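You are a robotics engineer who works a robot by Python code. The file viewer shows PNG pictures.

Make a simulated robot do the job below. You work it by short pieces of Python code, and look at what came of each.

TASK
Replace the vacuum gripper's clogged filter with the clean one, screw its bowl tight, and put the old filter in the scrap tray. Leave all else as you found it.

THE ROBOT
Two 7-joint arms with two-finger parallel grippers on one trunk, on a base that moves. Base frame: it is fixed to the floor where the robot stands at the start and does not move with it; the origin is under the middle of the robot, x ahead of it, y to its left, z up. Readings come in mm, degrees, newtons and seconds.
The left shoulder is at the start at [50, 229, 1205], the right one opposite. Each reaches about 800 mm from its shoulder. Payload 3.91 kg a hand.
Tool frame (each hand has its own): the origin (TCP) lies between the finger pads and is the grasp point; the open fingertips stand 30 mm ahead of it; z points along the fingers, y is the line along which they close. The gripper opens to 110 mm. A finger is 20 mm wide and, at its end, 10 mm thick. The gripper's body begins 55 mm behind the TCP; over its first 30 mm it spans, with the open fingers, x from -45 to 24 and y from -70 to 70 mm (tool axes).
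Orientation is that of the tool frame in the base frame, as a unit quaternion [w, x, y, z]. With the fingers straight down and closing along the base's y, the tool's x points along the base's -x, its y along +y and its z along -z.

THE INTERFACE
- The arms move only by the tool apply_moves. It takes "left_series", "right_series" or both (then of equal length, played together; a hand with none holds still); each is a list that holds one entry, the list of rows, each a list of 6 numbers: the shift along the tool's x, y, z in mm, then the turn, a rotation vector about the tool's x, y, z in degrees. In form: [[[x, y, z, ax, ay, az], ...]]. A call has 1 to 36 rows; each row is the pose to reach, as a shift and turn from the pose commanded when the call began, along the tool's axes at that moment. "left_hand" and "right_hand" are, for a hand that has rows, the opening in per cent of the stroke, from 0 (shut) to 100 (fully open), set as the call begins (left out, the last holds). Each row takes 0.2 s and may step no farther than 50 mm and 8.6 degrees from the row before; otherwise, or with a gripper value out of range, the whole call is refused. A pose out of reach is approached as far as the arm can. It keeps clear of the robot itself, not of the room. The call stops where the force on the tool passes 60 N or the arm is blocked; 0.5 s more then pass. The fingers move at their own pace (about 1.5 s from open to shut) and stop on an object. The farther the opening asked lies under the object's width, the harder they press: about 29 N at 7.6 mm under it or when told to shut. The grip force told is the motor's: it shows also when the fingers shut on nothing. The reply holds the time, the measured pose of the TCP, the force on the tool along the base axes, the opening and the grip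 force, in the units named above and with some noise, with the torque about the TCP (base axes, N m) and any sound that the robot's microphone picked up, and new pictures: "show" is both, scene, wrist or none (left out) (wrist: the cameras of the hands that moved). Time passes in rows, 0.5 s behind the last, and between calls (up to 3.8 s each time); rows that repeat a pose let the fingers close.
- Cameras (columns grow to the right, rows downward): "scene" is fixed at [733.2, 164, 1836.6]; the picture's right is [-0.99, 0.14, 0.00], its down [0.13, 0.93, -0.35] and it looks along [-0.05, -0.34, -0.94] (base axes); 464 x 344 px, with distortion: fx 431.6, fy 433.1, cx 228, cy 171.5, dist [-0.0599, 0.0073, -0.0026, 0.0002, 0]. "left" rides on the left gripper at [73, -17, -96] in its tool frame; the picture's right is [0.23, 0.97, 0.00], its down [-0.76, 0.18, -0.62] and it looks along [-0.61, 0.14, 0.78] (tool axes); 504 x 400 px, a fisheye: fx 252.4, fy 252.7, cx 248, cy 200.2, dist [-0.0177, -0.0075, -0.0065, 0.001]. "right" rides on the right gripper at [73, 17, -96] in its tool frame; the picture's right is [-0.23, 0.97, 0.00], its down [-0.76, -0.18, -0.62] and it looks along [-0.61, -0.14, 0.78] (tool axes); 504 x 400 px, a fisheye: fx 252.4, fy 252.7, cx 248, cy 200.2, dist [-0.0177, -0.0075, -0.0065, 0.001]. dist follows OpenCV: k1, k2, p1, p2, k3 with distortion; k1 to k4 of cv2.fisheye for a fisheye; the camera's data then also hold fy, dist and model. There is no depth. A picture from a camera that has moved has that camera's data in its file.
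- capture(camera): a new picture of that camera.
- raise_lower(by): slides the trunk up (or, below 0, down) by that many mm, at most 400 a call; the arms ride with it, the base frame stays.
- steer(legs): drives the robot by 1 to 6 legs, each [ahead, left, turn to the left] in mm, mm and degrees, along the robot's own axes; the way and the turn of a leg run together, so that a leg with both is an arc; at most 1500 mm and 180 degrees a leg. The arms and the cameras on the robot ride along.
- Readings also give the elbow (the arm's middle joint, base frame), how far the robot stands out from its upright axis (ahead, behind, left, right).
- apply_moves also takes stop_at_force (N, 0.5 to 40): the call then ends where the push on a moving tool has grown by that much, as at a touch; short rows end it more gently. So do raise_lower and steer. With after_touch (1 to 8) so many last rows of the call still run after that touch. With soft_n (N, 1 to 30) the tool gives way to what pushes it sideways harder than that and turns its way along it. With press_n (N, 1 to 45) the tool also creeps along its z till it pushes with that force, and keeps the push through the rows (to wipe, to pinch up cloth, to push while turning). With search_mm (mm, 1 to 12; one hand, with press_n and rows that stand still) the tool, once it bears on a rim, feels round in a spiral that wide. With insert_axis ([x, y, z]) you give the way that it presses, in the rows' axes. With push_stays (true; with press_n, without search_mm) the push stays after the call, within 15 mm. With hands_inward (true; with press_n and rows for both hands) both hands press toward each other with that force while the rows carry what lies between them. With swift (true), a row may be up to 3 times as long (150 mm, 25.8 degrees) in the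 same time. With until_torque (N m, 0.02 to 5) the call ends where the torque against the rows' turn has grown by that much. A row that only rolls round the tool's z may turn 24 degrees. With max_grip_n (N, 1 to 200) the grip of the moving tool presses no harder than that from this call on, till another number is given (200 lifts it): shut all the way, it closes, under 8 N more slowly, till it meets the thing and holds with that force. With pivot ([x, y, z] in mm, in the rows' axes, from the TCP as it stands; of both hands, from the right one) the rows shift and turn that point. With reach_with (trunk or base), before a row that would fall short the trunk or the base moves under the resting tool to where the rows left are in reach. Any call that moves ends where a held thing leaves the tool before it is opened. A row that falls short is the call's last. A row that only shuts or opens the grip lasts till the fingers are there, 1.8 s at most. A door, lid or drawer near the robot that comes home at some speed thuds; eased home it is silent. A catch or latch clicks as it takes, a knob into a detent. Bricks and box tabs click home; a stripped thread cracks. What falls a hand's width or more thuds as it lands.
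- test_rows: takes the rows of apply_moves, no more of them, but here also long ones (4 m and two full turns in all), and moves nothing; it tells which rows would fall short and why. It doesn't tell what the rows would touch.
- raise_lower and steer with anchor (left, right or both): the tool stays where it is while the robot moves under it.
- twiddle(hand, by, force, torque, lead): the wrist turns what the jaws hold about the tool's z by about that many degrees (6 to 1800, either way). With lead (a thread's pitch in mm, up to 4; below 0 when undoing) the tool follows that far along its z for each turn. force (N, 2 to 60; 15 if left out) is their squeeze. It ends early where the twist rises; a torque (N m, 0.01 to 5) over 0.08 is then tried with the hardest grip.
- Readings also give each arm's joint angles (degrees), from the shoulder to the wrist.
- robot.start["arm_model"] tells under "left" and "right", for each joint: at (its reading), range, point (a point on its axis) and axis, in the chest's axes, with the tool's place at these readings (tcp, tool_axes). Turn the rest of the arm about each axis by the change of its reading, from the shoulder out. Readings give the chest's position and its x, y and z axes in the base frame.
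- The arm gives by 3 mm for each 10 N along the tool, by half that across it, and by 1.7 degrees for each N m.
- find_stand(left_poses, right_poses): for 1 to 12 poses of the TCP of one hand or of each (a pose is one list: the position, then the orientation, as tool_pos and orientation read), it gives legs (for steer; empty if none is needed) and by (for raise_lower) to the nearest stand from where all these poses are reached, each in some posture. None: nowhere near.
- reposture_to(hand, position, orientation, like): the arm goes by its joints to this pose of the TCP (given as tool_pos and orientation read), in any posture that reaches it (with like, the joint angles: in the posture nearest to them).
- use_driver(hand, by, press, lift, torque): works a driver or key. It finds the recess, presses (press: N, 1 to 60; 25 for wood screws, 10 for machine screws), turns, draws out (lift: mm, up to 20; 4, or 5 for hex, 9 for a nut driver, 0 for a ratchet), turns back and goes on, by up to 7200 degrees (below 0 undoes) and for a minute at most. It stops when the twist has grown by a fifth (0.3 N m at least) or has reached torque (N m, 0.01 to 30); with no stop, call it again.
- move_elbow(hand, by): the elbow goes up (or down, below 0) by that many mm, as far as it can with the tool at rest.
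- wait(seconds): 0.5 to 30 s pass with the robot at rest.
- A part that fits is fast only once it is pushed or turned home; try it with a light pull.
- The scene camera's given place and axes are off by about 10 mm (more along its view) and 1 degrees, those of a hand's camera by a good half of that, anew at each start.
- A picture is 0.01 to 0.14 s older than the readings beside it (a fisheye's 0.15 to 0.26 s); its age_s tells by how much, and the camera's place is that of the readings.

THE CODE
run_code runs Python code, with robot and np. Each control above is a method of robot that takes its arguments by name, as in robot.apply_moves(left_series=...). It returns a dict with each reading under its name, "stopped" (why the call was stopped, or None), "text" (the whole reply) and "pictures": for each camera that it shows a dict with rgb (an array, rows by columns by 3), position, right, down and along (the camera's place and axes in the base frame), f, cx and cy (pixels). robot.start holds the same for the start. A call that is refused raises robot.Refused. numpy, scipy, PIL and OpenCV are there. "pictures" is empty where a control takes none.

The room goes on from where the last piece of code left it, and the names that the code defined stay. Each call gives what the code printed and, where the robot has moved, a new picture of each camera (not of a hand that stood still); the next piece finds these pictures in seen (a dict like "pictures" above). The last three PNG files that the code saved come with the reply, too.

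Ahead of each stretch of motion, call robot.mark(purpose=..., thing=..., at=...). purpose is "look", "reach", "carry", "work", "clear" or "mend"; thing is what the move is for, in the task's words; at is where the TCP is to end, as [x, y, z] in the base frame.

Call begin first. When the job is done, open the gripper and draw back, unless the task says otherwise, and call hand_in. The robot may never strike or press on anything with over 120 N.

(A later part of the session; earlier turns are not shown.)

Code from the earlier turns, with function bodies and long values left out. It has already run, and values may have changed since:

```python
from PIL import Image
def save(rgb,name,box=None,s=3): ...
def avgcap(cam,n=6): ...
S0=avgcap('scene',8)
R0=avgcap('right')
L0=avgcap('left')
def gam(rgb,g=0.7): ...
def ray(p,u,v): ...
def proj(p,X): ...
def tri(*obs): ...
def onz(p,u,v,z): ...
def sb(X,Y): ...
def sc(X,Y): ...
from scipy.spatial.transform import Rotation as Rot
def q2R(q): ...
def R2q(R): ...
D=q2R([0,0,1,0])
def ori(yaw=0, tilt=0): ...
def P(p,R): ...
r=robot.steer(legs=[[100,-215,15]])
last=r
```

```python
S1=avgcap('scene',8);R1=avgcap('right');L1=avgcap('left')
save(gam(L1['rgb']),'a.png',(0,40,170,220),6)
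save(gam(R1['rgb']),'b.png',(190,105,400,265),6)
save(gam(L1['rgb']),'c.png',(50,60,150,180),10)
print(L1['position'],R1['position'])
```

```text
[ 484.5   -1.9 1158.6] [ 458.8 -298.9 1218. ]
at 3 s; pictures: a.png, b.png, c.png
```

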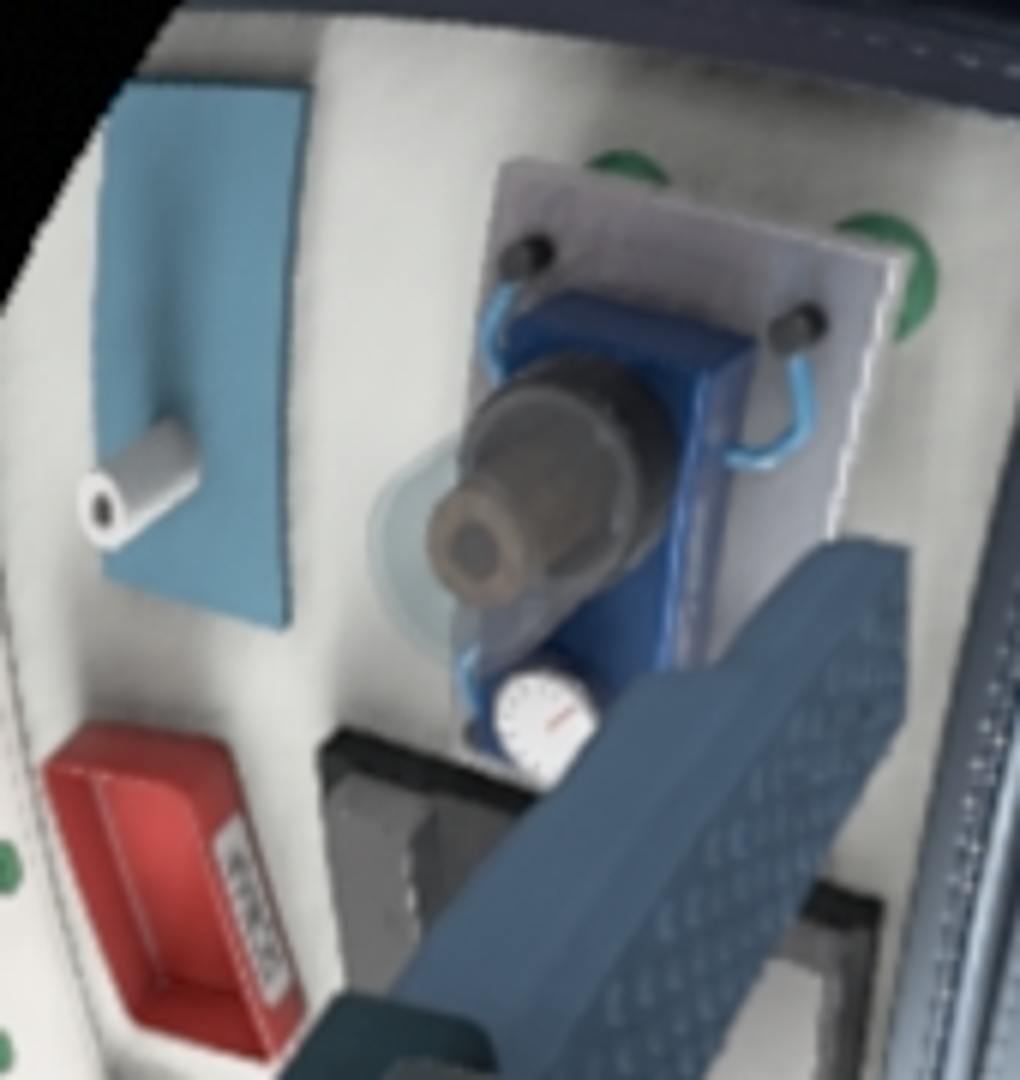

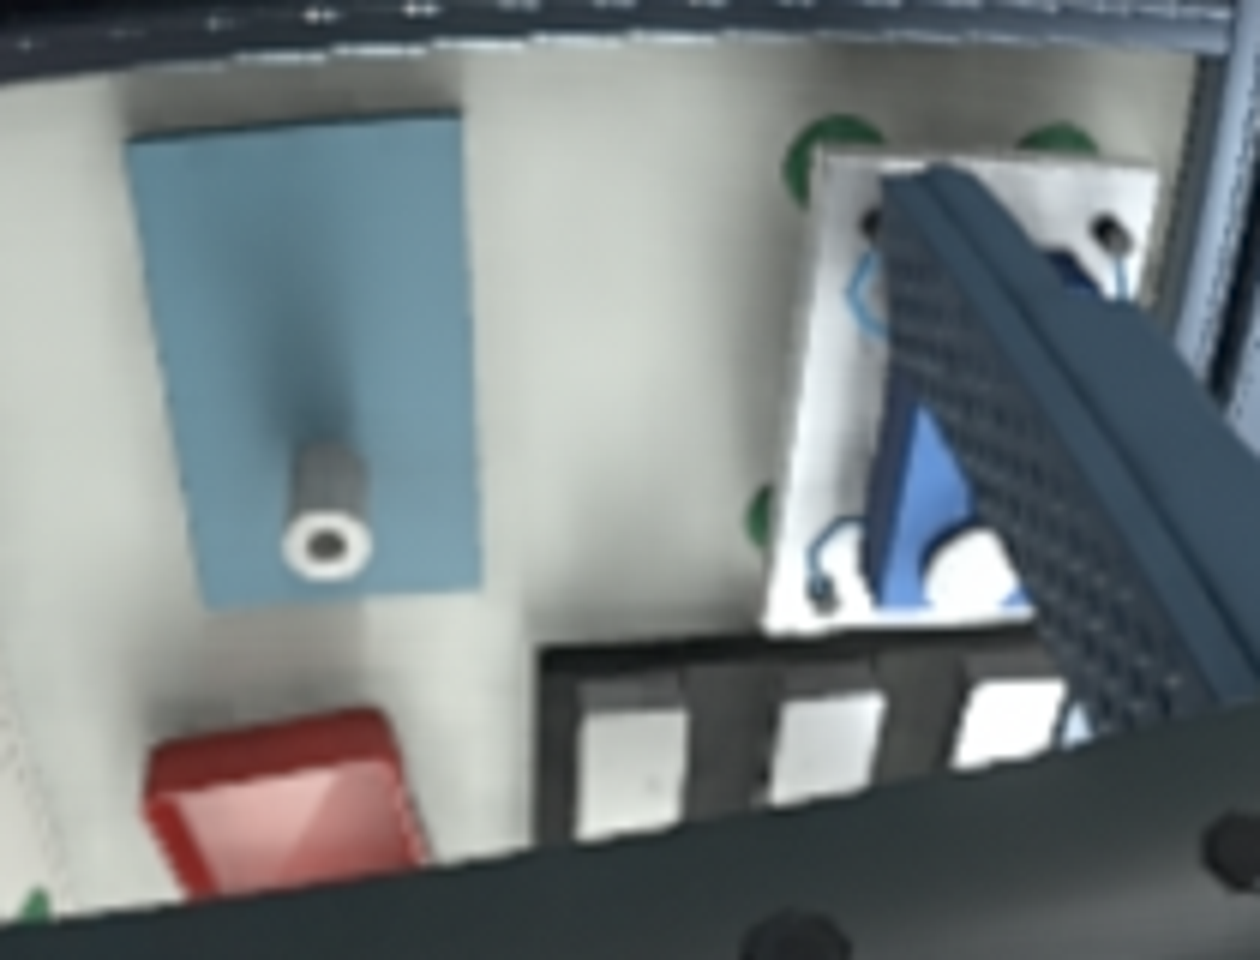

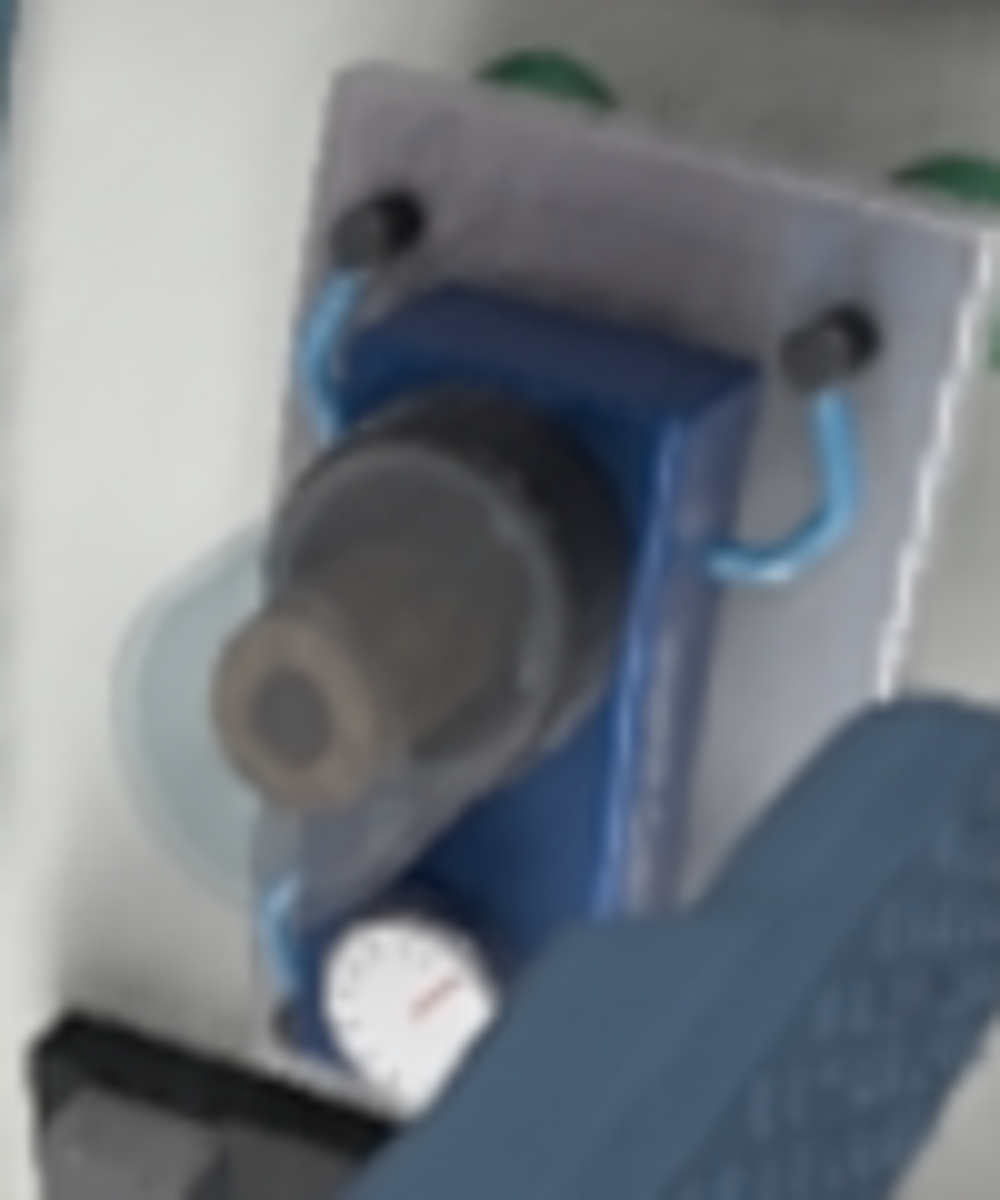

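```python
from scipy.optimize import least_squares
def cr(o,s): return lambda X,Y:(o[0]+X/s-.5,o[1]+Y/s-.5)
la=cr((0,40),6); lc=cr((50,60),10); rb=cr((190,105),6); r0=cr((140,150),5); l0=cr((0,110),5); sa=cr((195,165),12)
views={'S':('scene',S0),'R0':('right',R0),'L0':('left',L0),'R1':('right',R1),'L1':('left',L1)}
obs=[('S','ma',sb(618,112)),('S','mb',sb(688,354)),('S','mc',sb(203,468)),('S','md',sb(137,215)),('S','ct',sb(314,254)),
('S','pa',sa(848,100)),('S','pb',sa(968,553)),('S','pd',sa(85,255)),('S','ot',sa(692,266)),('S','g',sa(368,390)),('S','fa',sa(783,165)),('S','fb',sa(868,500)),
('R0','ma',r0(305,347)),('R0','mb',r0(503,291)),('R0','pa',r0(744,290)),('R0','pb',r0(1003,225)),('R0','fb',r0(973,281)),('R0','fa',r0(794,326)),
('L0','ma',l0(27,175)),('L0','mb',l0(141,164)),('L0','mc',l0(250,497)),('L0','ct',l0(106,456)),('L0','pa',l0(253,215)),
('L1','mb',la(305,90)),('L1','mc',la(285,629)),('L1','md',la(105,577)),('L1','ct',la(102,511)),('L1','pa',la(502,166)),('L1','pb',la(892,268)),('L1','ot',lc(292,714)),('L1','g',lc(408,1015)),('L1','fa',lc(357,240)),('L1','fb',lc(808,362)),
('R1','ma',rb(127,143)),('R1','mb',rb(461,118)),('R1','mc',rb(483,588)),('R1','md',rb(206,608)),('R1','ct',rb(326,546)),('R1','pa',rb(822,158)),('R1','pb',rb(1158,173)),('R1','pd',rb(766,632)),('R1','fb',rb(1117,241))]
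def corr(p,e):
    M=np.stack([p['right'],p['down'],p['along']],1)
    U,_,Vt=np.linalg.svd(M);M=U@Vt
    q=dict(p);q['position']=np.array(p['position'])+M@e[:3]
    M2=M@Rot.from_rotvec(np.radians(e[3:6])).as_matrix()
    q['right'],q['down'],q['along']=M2.T;return q
E={}
def BA(verbose=True,extra=None):
    global E,PT
    names=sorted({o[1] for o in obs}); names=[n for n in names if sum(o[1]==n for o in obs)>1]
    ob=[o for o in obs if o[1] in names]
    cams=['scene','left','right'];vs=[v for v in views if v!='S']
    X0=[tri(*[(views[v][1],*uv) for v,n2,uv in ob if n2==n])[0] for n in names]
    x0=np.r_[np.zeros(18+6*len(vs)),np.ravel(X0)]
    def f(x):
        e={c:x[6*i:6*i+6] for i,c in enumerate(cams)}
        ve={v:x[18+6*i:24+6*i] for i,v in enumerate(vs)};ve['S']=np.zeros(6)
        pt=dict(zip(names,x[18+6*len(vs):].reshape(-1,3)))
        cp={v:corr(p,e[c]+ve[v]) for v,(c,p) in views.items()}
        res=[(proj(cp[v],pt[n])[0]-uv)/0.45 for v,n,uv in ob]
        res.append(e['scene']/[6,6,10,.6,.6,.6]);res.append(e['left']/[3,3,4,.4,.4,.4]);res.append(e['right']/[3,3,4,.4,.4,.4])
        for v in vs: res.append(ve[v]/[.5,.5,.5,.08,.08,.08])
        if 'ma' in pt: res.append([(pt[k][2]-pt['ma'][2])/.3 for k in('mb','mc','md')])
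        if extra: res.append(extra(e,pt))
        return np.concatenate(res)
    s=least_squares(f,x0,loss='soft_l1')
    x=s.x;E={c:x[6*i:6*i+6] for i,c in enumerate(cams)};PT=dict(zip(names,x[18+6*len(vs):].reshape(-1,3)))
    sd=np.sqrt(np.diag(np.linalg.inv(s.jac.T@s.jac)))
    if verbose:
        for i,c in enumerate(cams): print(c,E[c].round(2),sd[6*i:6*i+6].round(2))
        for i,n in enumerate(names): print(n,PT[n].round(1),sd[18+6*len(vs)+3*i:][:3].round(1))
        rr=s.fun[:2*len(ob)].reshape(-1,2)*.45
        print('rms',rr.std().round(2),[(o[0],o[1],q.round(1)) for o,q in zip(ob,rr) if np.hypot(*q)>1])
BA()
```

```text
scene [ 0.55 -0.66 -8.46 -0.04  0.01 -0.45] [5.14 4.86 7.   0.29 0.3  0.33]
left [-0.25  0.06  4.34  0.17  0.06  0.07] [2.14 2.44 3.8  0.29 0.27 0.27]
right [ 0.31 -0.04 -1.64 -0.01 -0.06  0.04] [2.68 2.48 3.51 0.31 0.31 0.27]
ct [ 715.7 -297.7  882.4] [3.1 3.3 4.3]
fa [ 610.4 -159.7  883. ] [2.6 2.8 4.3]
fb [604.7 -91.5 884.1] [2.5 2.5 4.3]
g [ 698.5 -117.8  908.2] [2.8 2.6 4.2]
ma [ 611.1 -353.2  844.8] [3.  3.7 4.4]
mb [ 600.8 -265.7  844.8] [2.8 3.2 4.4]
mc [ 758.3 -247.5  844.9] [3.2 3.2 4.4]
md [ 770.3 -336.2  844.9] [3.4 3.7 4.5]
ot [ 637.8 -122.7  942.2] [2.6 2.6 3.9]
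pa [ 594.8 -175.1  873.6] [2.6 2.8 4.1]
pb [586.9 -77.9 875.3] [2.5 2.5 4.3]
pd [ 749.1 -162.1  875.8] [3.  2.9 4.5]
rms 0.23 []
at 3 s; pictures: none, as the robot has not moved
```

```python
from scipy.spatial.transform import Slerp
from PIL import ImageDraw
def pose(r,h): return np.array(r[h+'_tool_pos'],float),q2R(r[h+'_orientation'])
def overlay(p,name,box,s,pts=(),lines=(),g=0.7):
    im=Image.fromarray(gam(p['rgb'],g).clip(0,255).astype(np.uint8)).crop(box);im=im.resize((im.width*s,im.height*s),Image.BICUBIC);d=ImageDraw.Draw(im)
    T=lambda X:(proj(p,X)+.5-box[:2])*s
    for X in pts:
        u,v=T(X)[0];d.ellipse([u-3,v-3,u+3,v+3],outline=(255,0,0))
    for L in lines: d.line([tuple(a) for a in T(L)],fill=(255,255,0))
    im.save(name)
def circ(c,rad,z=None,n=48):
    t=np.linspace(0,2*np.pi,n);return np.stack([c[0]+rad*np.cos(t),c[1]+rad*np.sin(t),np.full(n,c[2] if z is None else z)],1)
def toolcam(h,rgb):
    sg=1 if h=='left' else -1
    p=dict(L0);p['rgb']=rgb
    p0,R=pose(robot.start,h);src=robot.start['pictures'][h]
    p['position']=np.array([73,-17*sg,-96.]);p['right']=np.array([.2269*sg,.974,0]);p['down']=np.array([-.7613,.179*sg,-.6233]);p['along']=np.array([-.607,.1405*sg,.782]);return p
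for h in('left','right'):
    p0,R=pose(robot.start,h);src=robot.start['pictures'][h]
    print(h,R.inv().apply(src['position']-p0).round(2),[R.inv().apply(src[k]).round(4) for k in('right','down','along')])
def fl(w): return [np.array([[10,s*w/2,-20],[10,s*w/2,30],[-10,s*w/2,30],[-10,s*w/2,-20]]) for s in(1,-1)]
tl=toolcam('left',L0['rgb']);tr=toolcam('right',R0['rgb'])
overlay(tl,'a.png',(95,115,175,195),10,lines=fl(110),g=.5)
overlay(tl,'b.png',(315,155,395,235),10,lines=fl(110),g=.5)
```

```text
left [ 72.51 -16.8  -95.55] [array([0.2269, 0.974 , 0.0019]), array([-0.7625,  0.1789, -0.6217]), array([-0.6057,  0.1395,  0.7833])]
right [ 73.    14.61 -95.13] [array([-0.2285,  0.9735, -0.0033]), array([-0.7609, -0.1807, -0.6232]), array([-0.6073, -0.1398,  0.7821])]
at 3 s; pictures: a.png, b.png
```

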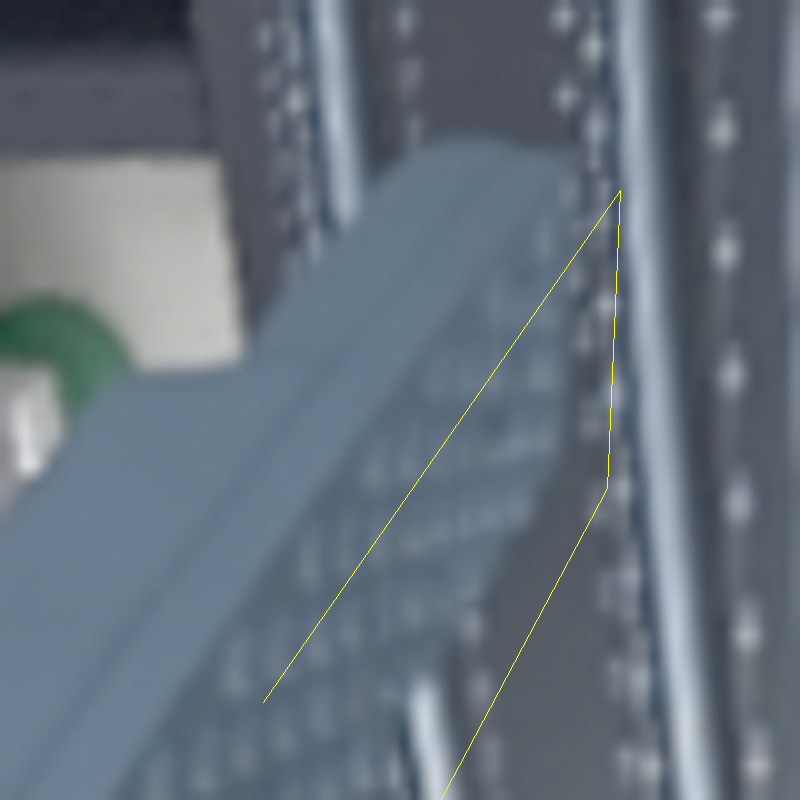

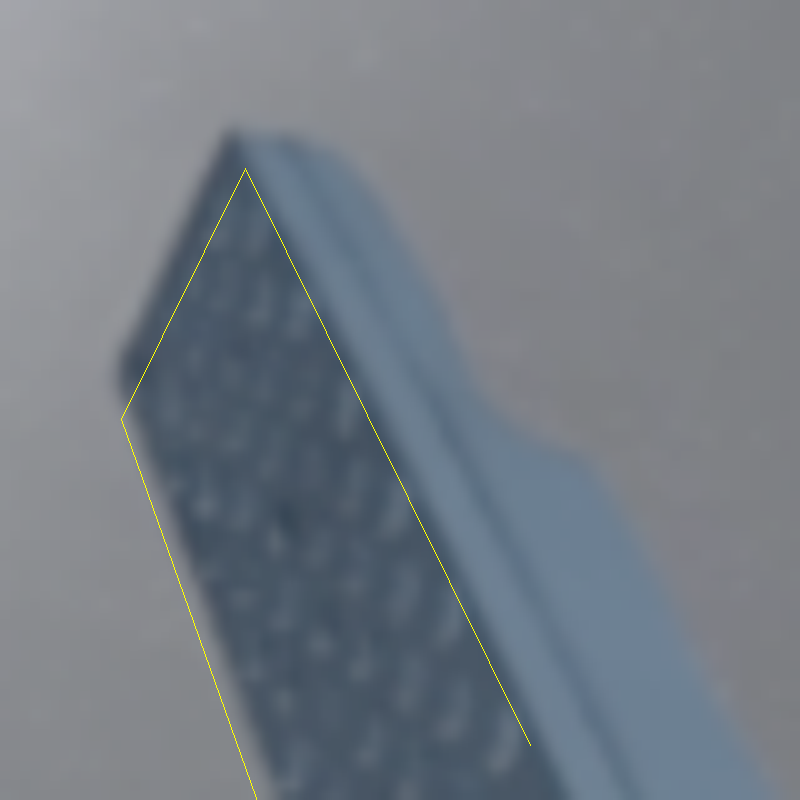

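```python
tr=toolcam('right',R1['rgb']);tr['right']=np.array([-.2269,.974,0])
overlay(tr,'a.png',(110,155,190,235),10,lines=fl(110),g=.5)
tr=toolcam('right',R0['rgb'])
overlay(tr,'b.png',(320,115,400,195),10,lines=fl(110),g=.5)
tr=toolcam('right',R1['rgb'])
overlay(tr,'c.png',(320,115,400,195),10,lines=fl(110),g=.5)
```

```text
at 3 s; pictures: a.png, b.png, c.png
```

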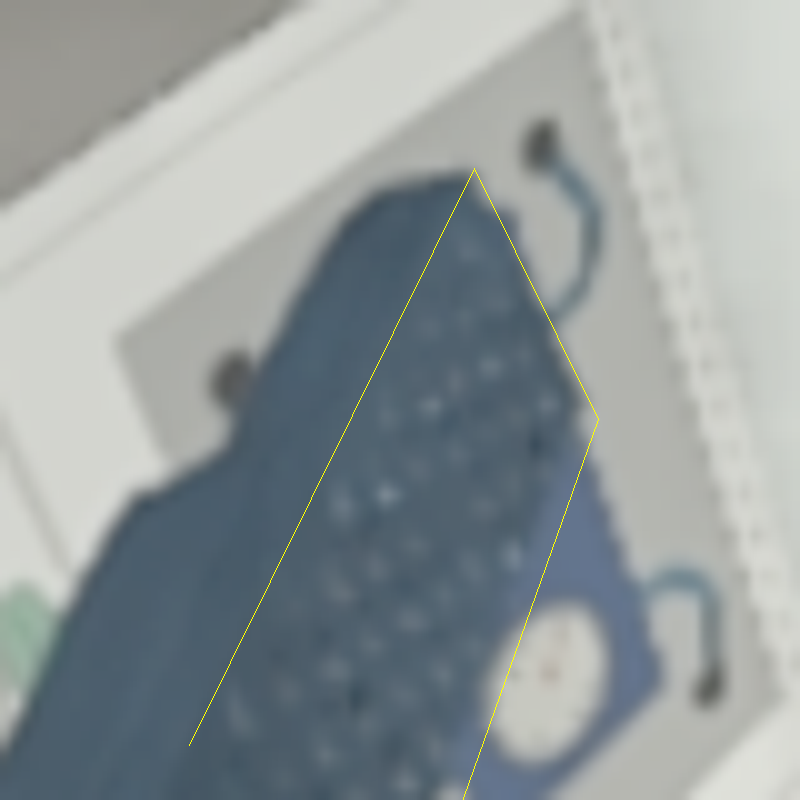

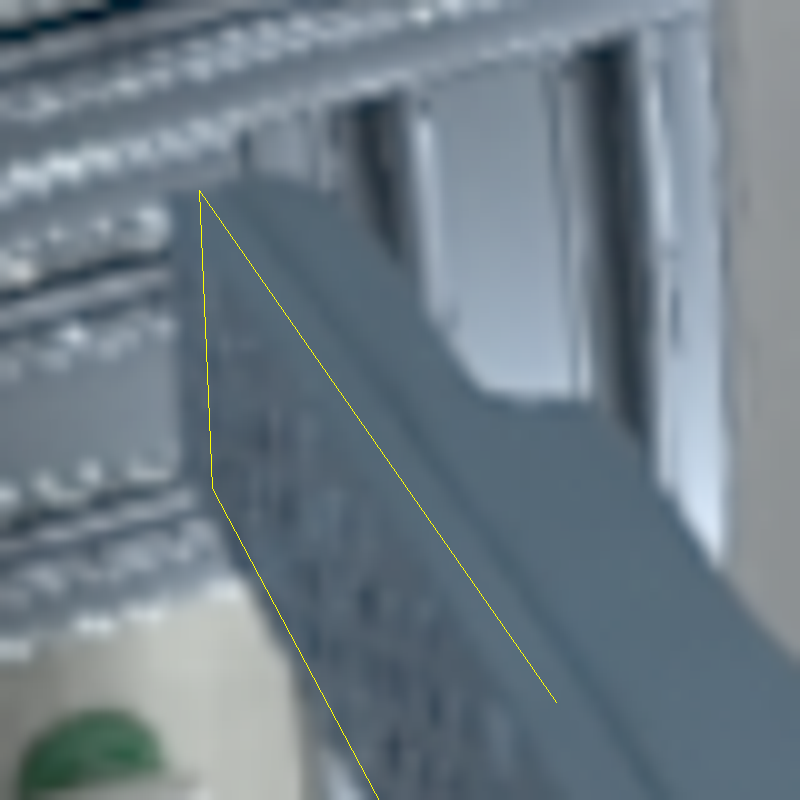

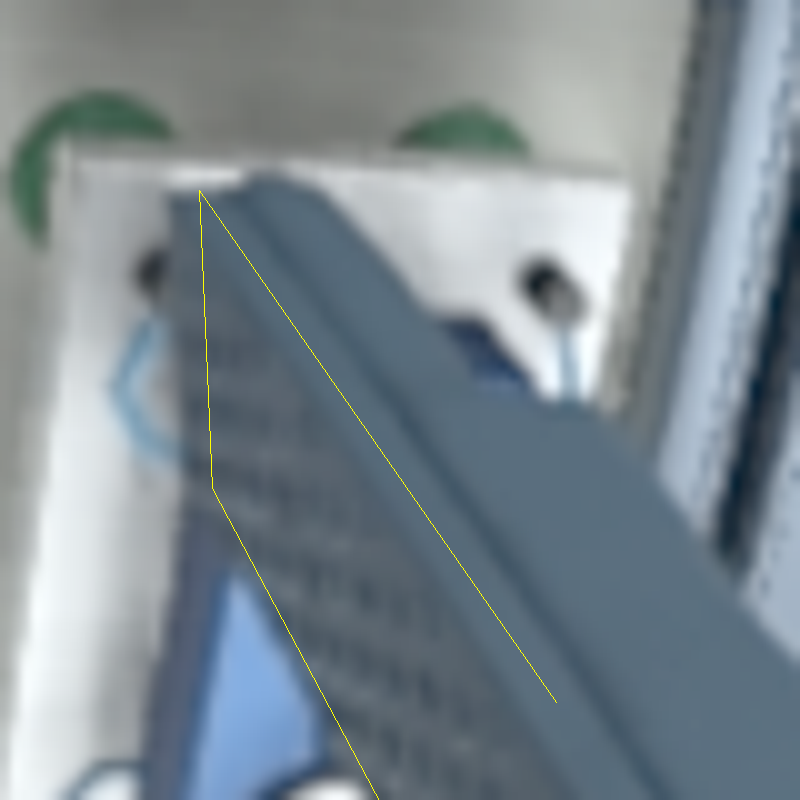

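```python
tips={'left':[((10,-55,30),(152.0,130.0)),((-10,-55,30),(150.5,159.5)),((10,55,30),(337.6,167.0)),((-10,55,30),(326.1,191.3))],
'right':[((10,-55,30),(156.5,172.0)),((-10,-55,30),(168.0,195.5)),((10,55,30),(336.3,133.7)),((-10,55,30),(337.8,162.5))]}
def extra(e,pt):
    out=[]
    for h in tips:
        c=corr(toolcam(h,None),e[h])
        for X,uv in tips[h]: out+=list((proj(c,X)[0]-uv)/0.7)
    return np.array(out)
BA(extra=extra);print(extra(E,PT).round(1))
def path(start,wps,v=30,w=7.5,ease=True):
    # start,(p,R); wps list of (p,R); returns list of poses, flowing through the waypoints
    K=[start]+[(np.array(p,float),R) for p,R in wps]
    d=[max(np.linalg.norm(b[0]-a[0])/v,np.degrees((a[1].inv()*b[1]).magnitude())/w,1e-3) for a,b in zip(K,K[1:])]
    T=np.r_[0,np.cumsum(d)];n=int(np.ceil(T[-1]+(1.5 if ease else 0)))
    sp=np.ones(n)
    if ease and n>=4: sp[0]=.55;sp[-1]=.3;sp[-2]=.7
    t=np.minimum(np.cumsum(sp)/sp.sum()*T[-1],T[-1])
    sl=Slerp(T,Rot.concatenate([k[1] for k in K]));Pp=np.array([k[0] for k in K])
    return [(np.array([np.interp(x,T,Pp[:,i]) for i in range(3)]),sl(x)) for x in t]
def rows(start,poses):
    p0,R0_=start
    return [[float(a) for a in np.r_[R0_.inv().apply(p-p0),np.degrees((R0_.inv()*R).as_rotvec())]] for p,R in poses]
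def brief(r,h):
    p,R=pose(r,h);M=R.as_matrix()
    print(h,'stop',r['stopped'],'p',p,'yaw',round(np.degrees(np.arctan2(-M[1,0],-M[0,0])),1),'z',M[:,2].round(3),'F',r[h+'_wrist_force'],'M',r[h+'_moment'],'w',r[h+'_width'],'g',r[h+'_grip_force'],'j',r[h+'_joint angles'])
CMD={h:pose(last,h) for h in('left','right')}
CMD['left']=(CMD['left'][0],ori(14.95));CMD['right']=(CMD['right'][0],ori(14.95))
B=PT['ot'].copy()
ps=path(CMD['left'],[([B[0]-12,B[1]+22,1030],ori(-11)),([B[0],B[1],1005],ori(-15))],v=35)
print(len(ps),robot.test_rows(left_series=[rows(CMD['left'],ps)])['text'])
```

```text
scene [ 0.25 -0.29 -9.45 -0.09  0.02 -0.35] [5.07 4.73 5.72 0.27 0.28 0.29]
left [1.39 2.4  3.13 0.11 0.13 0.29] [0.69 0.72 0.71 0.26 0.22 0.18]
right [ 0.87  0.35 -1.87 -0.01  0.09  0.16] [0.89 0.71 0.7  0.24 0.28 0.19]
ct [ 715.7 -296.   883.1] [2.  1.7 2.6]
fa [ 610.8 -157.9  883.6] [1.4 1.3 2.5]
fb [605.2 -89.5 884.7] [1.3 1.2 2.5]
g [ 698.9 -115.9  909.6] [1.9 1.3 2.4]
ma [ 611.  -351.2  845.5] [1.6 1.9 2.6]
mb [ 600.8 -263.9  845.4] [1.5 1.5 2.6]
mc [ 758.6 -245.8  845.5] [2.2 1.7 2.7]
md [ 770.2 -334.5  845.5] [2.4 2.1 2.7]
ot [ 638.2 -120.8  943.4] [1.6 1.3 2.2]
pa [ 595.  -173.3  874.3] [1.3 1.3 2.2]
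pb [587.4 -75.9 876. ] [1.2 1.1 2.5]
pd [ 749.4 -160.5  876.6] [2.1 1.6 2.8]
rms 0.24 []
[-0.1 -1.1  0.5  0.5  0.5 -0.4 -0.8  1.9 -0.4 -1.   0.8  0.8 -0.2 -0.4
 -0.1  0.7]
7 every row is in reach
at 3 s; pictures: scene
```

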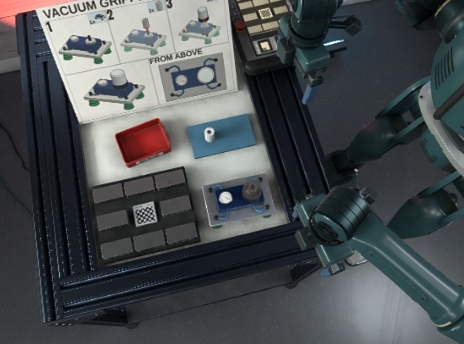

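```python
def go(h,poses,hand=None,**kw):
    global last
    a={h+'_series':[rows(CMD[h],poses)]}
    if hand is not None: a[h+'_hand']=hand
    r=robot.apply_moves(**a,**kw);last=r
    CMD[h]=poses[-1] if not r['stopped'] else pose(r,h)
    brief(r,h);return r
robot.mark(purpose="reach",thing="bowl",at=[float(B[0]),float(B[1]),935])
r=go('left',ps,hand=60)
L2=avgcap('left')
c=corr(L2,E['left'])
overlay(c,'a.png',(150,60,360,260),5,pts=[PT[k] for k in('ot','g','fa','fb','pa','pb','pd')],lines=[circ(B,21,955),circ(B,12,943.4),circ(B,22,900)])
save(gam(L2['rgb']),'b.png',(150,60,360,260),5)
print(r['text'])
```

```text
left stop None p [ 639.2 -118.9 1004.1] yaw -15.1 z [ 0.002 -0.    -1.   ] F [-0.1, -0.1, -0.4] M [-0.04, -0.04, 0.0] w 66.8 g 0.0 j [88.9, -0.9, -90.2, 61.8, -91.1, 89.2, -147.2]
time_s: 4.6
left_tool_pos: [639.2, -118.9, 1004.1]
left_orientation: [0.001, 0.131, 0.991, 0.0]
left_wrist_force: [-0.1, -0.1, -0.4]
left_moment: [-0.04, -0.04, 0.0]
left_width: 66.8
left_grip_force: 0.0
left_joint angles: [88.9, -0.9, -90.2, 61.8, -91.1, 89.2, -147.2]
left_elbow: [422.5, 87.7, 1199.1]
right_tool_pos: [533.4, -294.7, 1120.9]
right_orientation: [-0.001, -0.13, 0.992, 0.0]
right_wrist_force: [1.1, -0.3, 0.7]
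right_moment: [0.03, 0.01, -0.01]
right_width: 110.1
right_grip_force: 0.0
right_joint angles: [89.3, 50.7, -67.5, 120.6, -78.8, 109.0, -108.3]
right_elbow: [494.6, -577.8, 1208.2]
left joints allow a turn about the tool's z of: [20.0, -320.0]
trunk travel left (down, up): [-425.0, 78.0]
robot x, y, heading: [122.9, -201.1, 14.8]
stands out: [564.0, 295.0, 295.0, 524.0]
chest position: [128.3, -200.9, 1205.5]
chest axes: [[0.9663, 0.2575, 0.0], [-0.2575, 0.9663, -0.0001], [0.0, 0.0001, 1.0]]
at 5 s; pictures: scene, left, a.png, b.png
```

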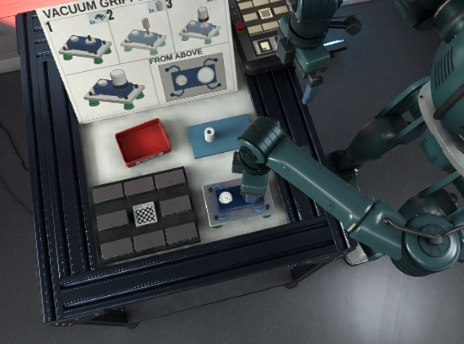

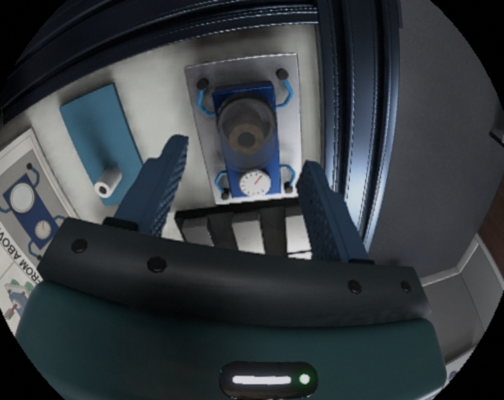

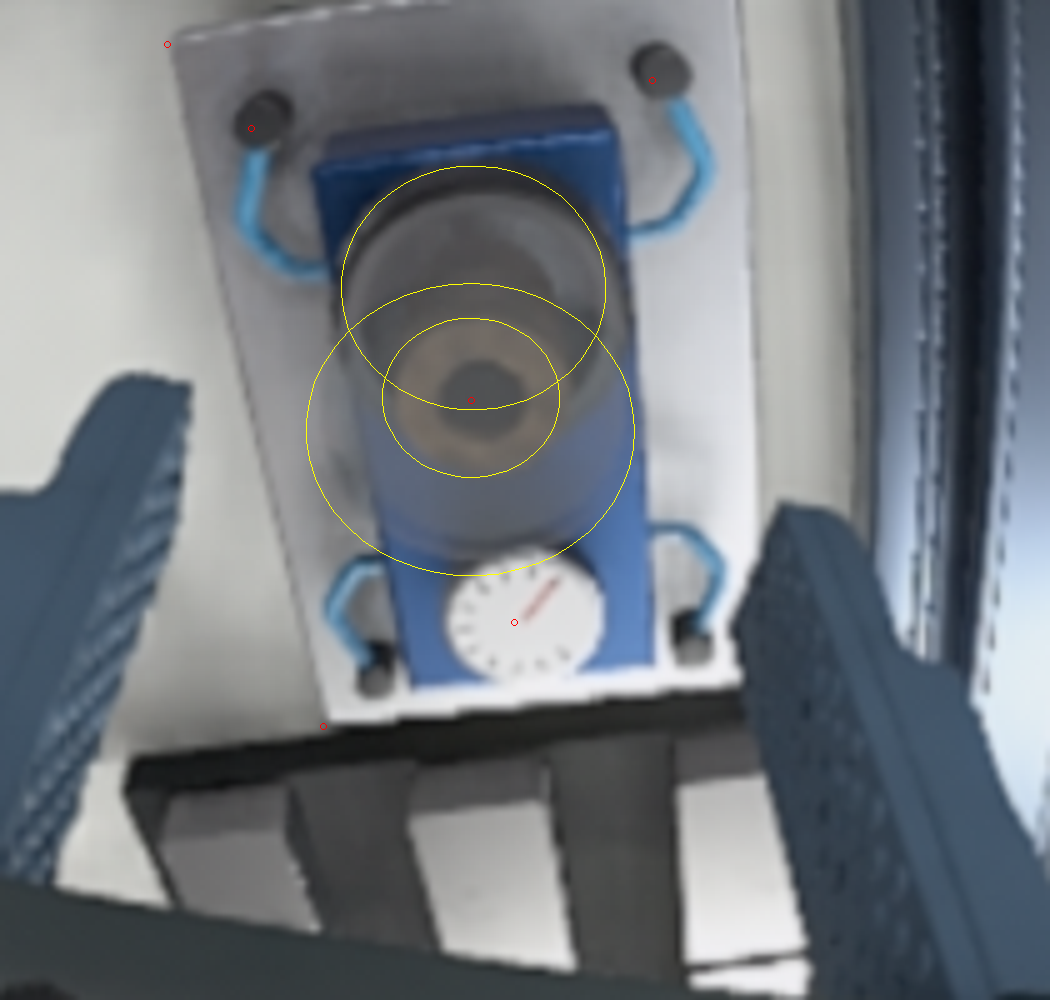

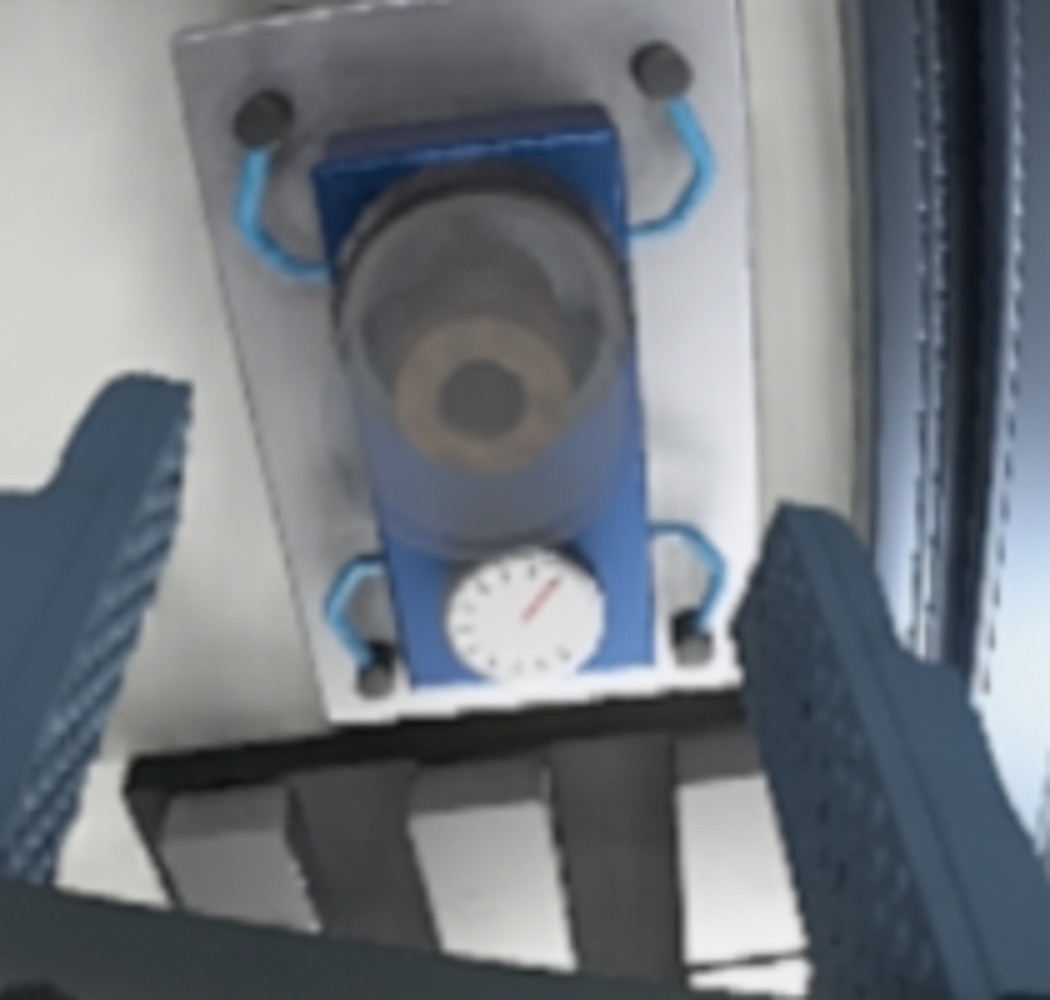

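```python
cs=[robot.capture(camera='left')['pictures']['left'] for i in range(8)]
print(np.array([c['position'] for c in cs]))
l2=cr((150,60),5)
views['L2']=('left',L2)
obs+=[('L2','ot',l2(483,399)),('L2','g',l2(526,618)),('L2','fa',l2(259,125)),('L2','fb',l2(663,76)),('L2','pa',l2(174,42)),('L2','pd',l2(329,725))]
tips['left']+=[((10,-33.4,30),l2(190,383)),((10,33.4,30),l2(782,501)),((-10,33.4,30),l2(733,626))]
BA(extra=extra);print(extra(E,PT).round(1))
B=PT['ot'].copy()
c=corr(L2,E['left'])
overlay(c,'a.png',(200,80,295,185),10,lines=[circ(B,20,951),circ(B,23,899),circ(B,23,911)],g=.6)
c=corr(L1,E['left'])
overlay(c,'b.png',(50,85,130,165),12,lines=[circ(B,20,951),circ(B,23,899),circ(B,23,911)],g=.6)
print(CMD['left'][0]+CMD['left'][1].apply([73,-17,-96]))
```

```text
[[ 562.1 -117.6 1100.6]
 [ 562.1 -117.6 1100.6]
 [ 562.1 -117.6 1100.6]
 [ 562.1 -117.6 1100.6]
 [ 562.1 -117.6 1100.6]
 [ 562.1 -117.6 1100.6]
 [ 562.1 -117.6 1100.6]
 [ 562.1 -117.6 1100.6]]
scene [ 1.55  0.07 -7.82 -0.13 -0.   -0.44] [4.96 4.65 5.4  0.27 0.28 0.28]
left [1.15 1.93 3.44 0.   0.18 0.36] [0.59 0.64 0.62 0.24 0.2  0.15]
right [ 0.18  0.49 -1.86  0.04  0.32  0.26] [0.72 0.63 0.68 0.2  0.21 0.18]
ct [ 715.1 -294.7  883. ] [1.6 1.3 2.2]
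fa [ 610.3 -156.7  884.2] [0.9 0.8 2. ]
fb [604.4 -88.4 885.9] [0.9 0.7 2. ]
g [ 697.4 -114.3  910.7] [1.5 0.8 2. ]
ma [ 610.6 -349.8  845.5] [1.3 1.4 2.2]
mb [ 600.6 -262.6  845.4] [1.2 1.1 2.2]
mc [ 757.9 -244.4  845.6] [1.7 1.2 2.2]
md [ 769.5 -332.9  845.5] [1.9 1.5 2.2]
ot [ 637.6 -119.6  944.2] [1.  0.7 1.7]
pa [ 594.8 -172.2  874.6] [0.9 0.8 1.7]
pb [586.9 -74.9 877. ] [1.  0.9 2. ]
pd [ 748.5 -159.4  877.3] [1.7 1.  2.1]
rms 0.24 []
[-0.3 -0.8  0.4  0.9  1.  -0.2 -0.4  2.2  2.2 -1.3 -0.1 -1.3 -1.9  2.5
 -0.5 -0.8  0.7  1.  -0.2 -0.5 -0.2  0.6]
[ 563.27213146 -118.37530308 1101.        ]
at 5 s; pictures: a.png, b.png
```

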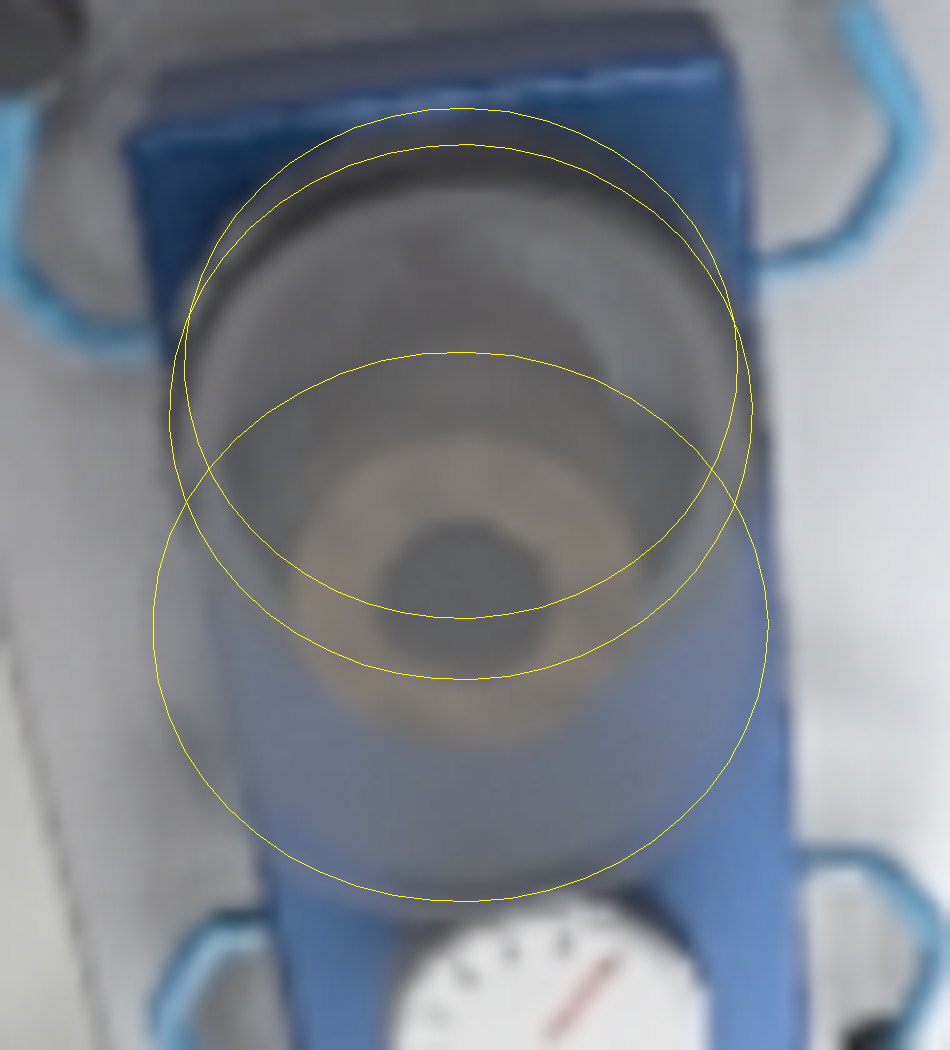

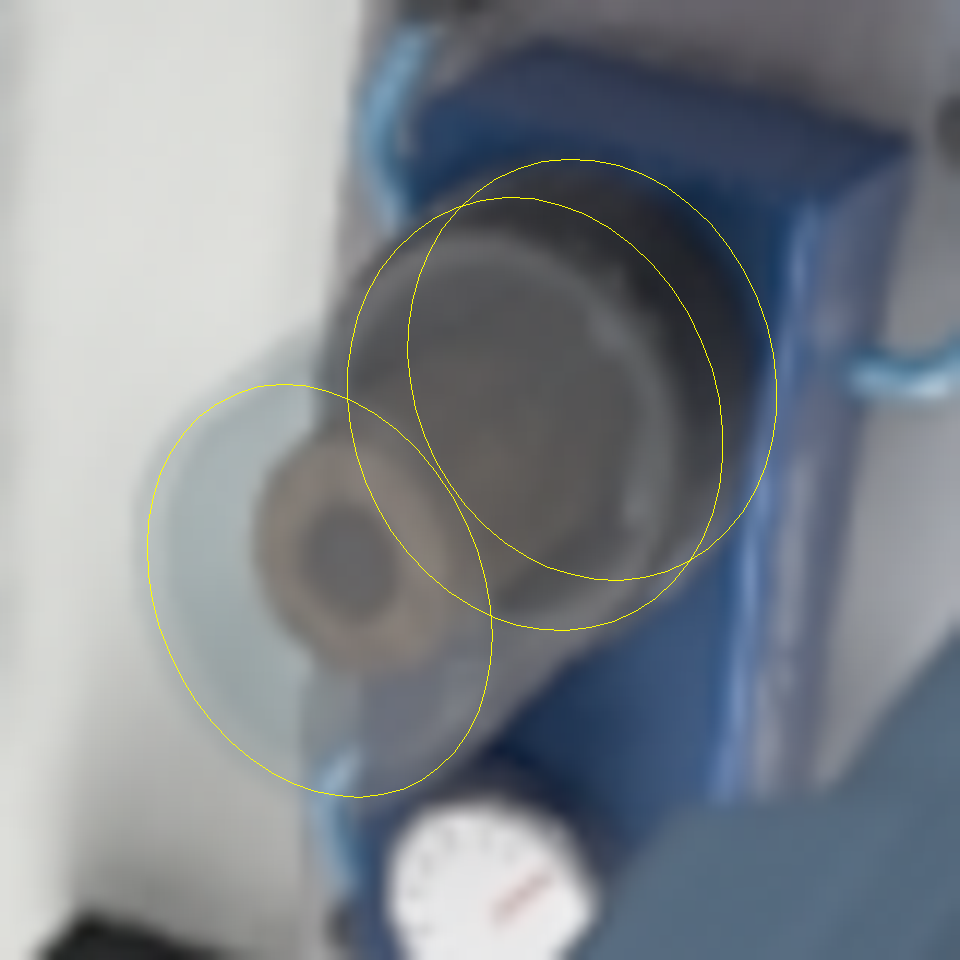

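```python
def campose(p,h):
    sg=1 if h=='left' else -1
    t=toolcam(h,None)
    A=np.stack([t['right'],t['down'],t['along']],1);M=np.stack([p['right'],p['down'],p['along']],1)
    R=Rot.from_matrix(M)*Rot.from_matrix(A).inv()
    return p['position']-R.apply(t['position']),R
print(campose(L2,'left')[0])
tgt=np.array([638.8,-120.4,947.5])
ps=path(CMD['left'],[(tgt,ori(-15))],v=18)
r=go('left',ps,hand=50)
L3=avgcap('left');print(campose(L3,'left')[0])
c=corr(L3,E['left'])
overlay(c,'a.png',(170,90,340,260),6,pts=[B],lines=[circ(B,21.5,950),circ(B,23,900),circ(B,23,914)],g=.6)
save(gam(L3['rgb'],.6),'b.png',(170,90,340,260),6)
```

```text
[ 637.31429354 -119.91020472 1004.83219225]
left stop None p [ 637.7 -120.   947.7] yaw -15.1 z [ 0.002 -0.    -1.   ] F [1.0, -0.1, -1.1] M [-0.03, 0.01, -0.02] w 55.5 g 0.0 j [83.7, -1.5, -93.3, 60.2, -94.1, 84.1, -147.8]
[ 637.55902045 -118.43856132  948.40646526]
at 6 s; pictures: scene, left, a.png, b.png
```

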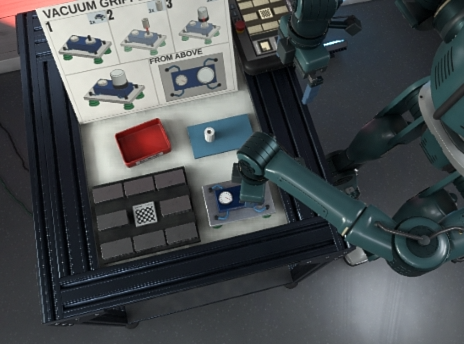

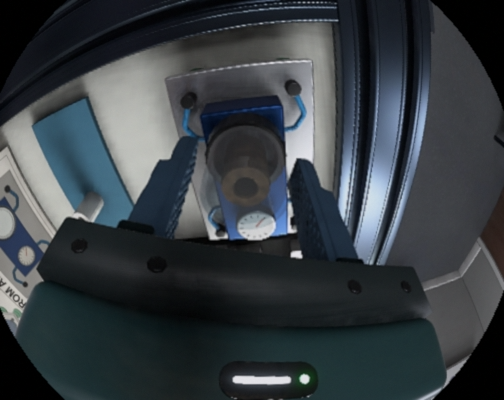

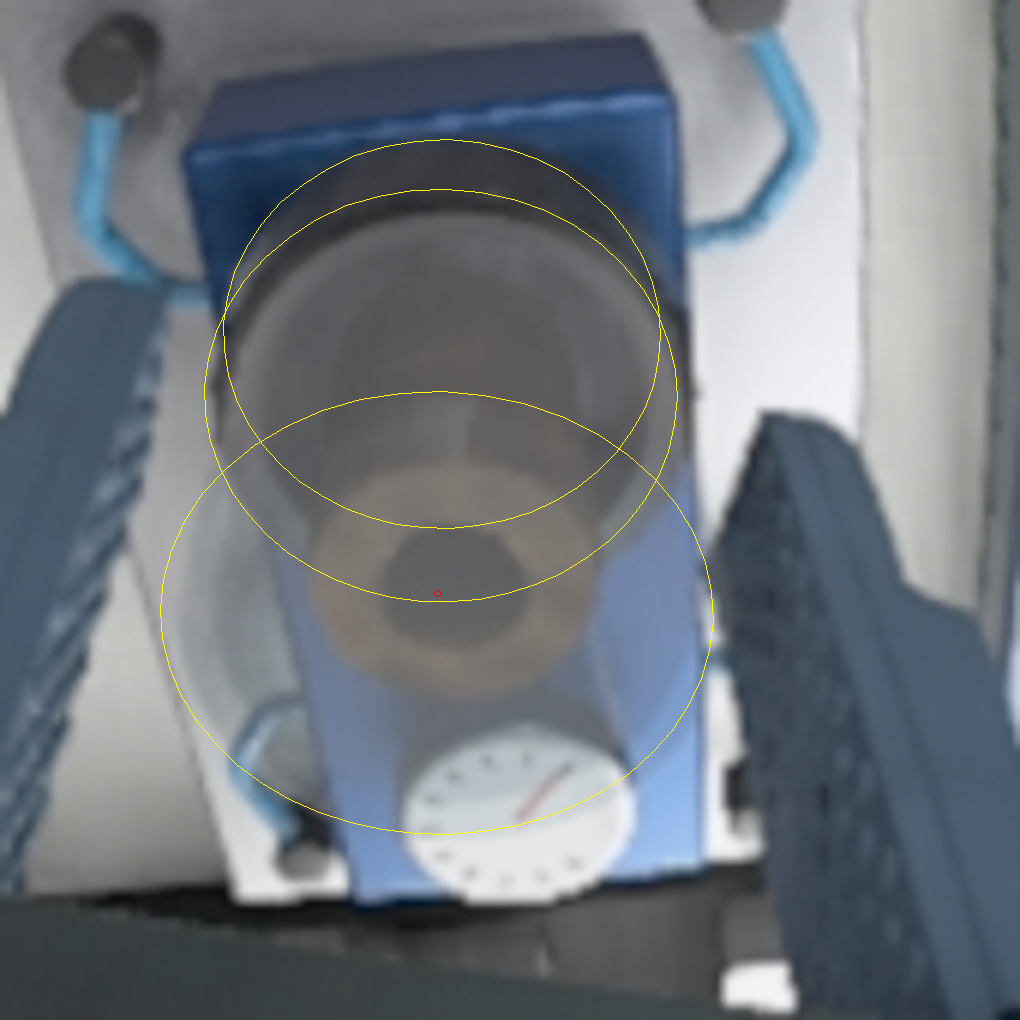

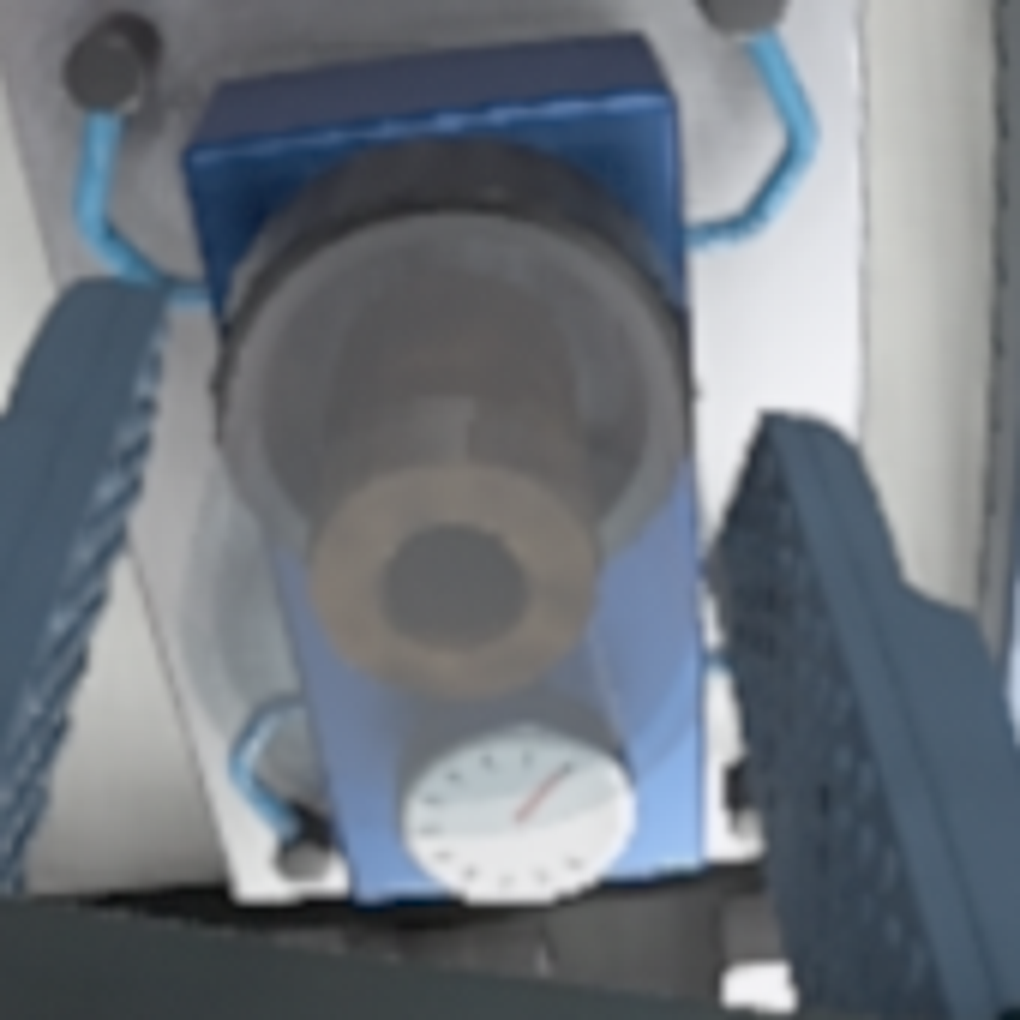

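```python
l3=cr((170,90),6)
tc=corr(toolcam('left',L3['rgb']),E['left'])
for z in(2,3.5,5): print(onz(tc,*l3(455,586),z))
for z in(59,60.5,62): print(onz(tc,*l2(483,399),z))
# two-view triangulation in the tool frame, using the commanded shift
t2=dict(tc);t2['position']=tc['position']+ori(-15).inv().apply(np.array([638.2,-120.8,1005])-tgt)
print(tri((tc,*l3(455,586)),(t2,*l2(483,399))))
overlay(tc,'a.png',(170,90,340,260),6,pts=[[0,0,3.5]],lines=[circ([0,0,0],21.2,-2.5),circ([0,0,0],23,47.5),circ([0,0,0],23,33.5)]+fl(55.3),g=.6)
```

```text
[ 2.2 -0.3  2. ]
[ 1.2 -0.   3.5]
[0.1 0.2 5. ]
[ 0.7  0.4 59. ]
[ 0.1  0.5 60.5]
[-0.6  0.7 62. ]
(array([-1.2,  0.4,  6.9]), [0.0, 0.0])
at 6 s; pictures: a.png
```

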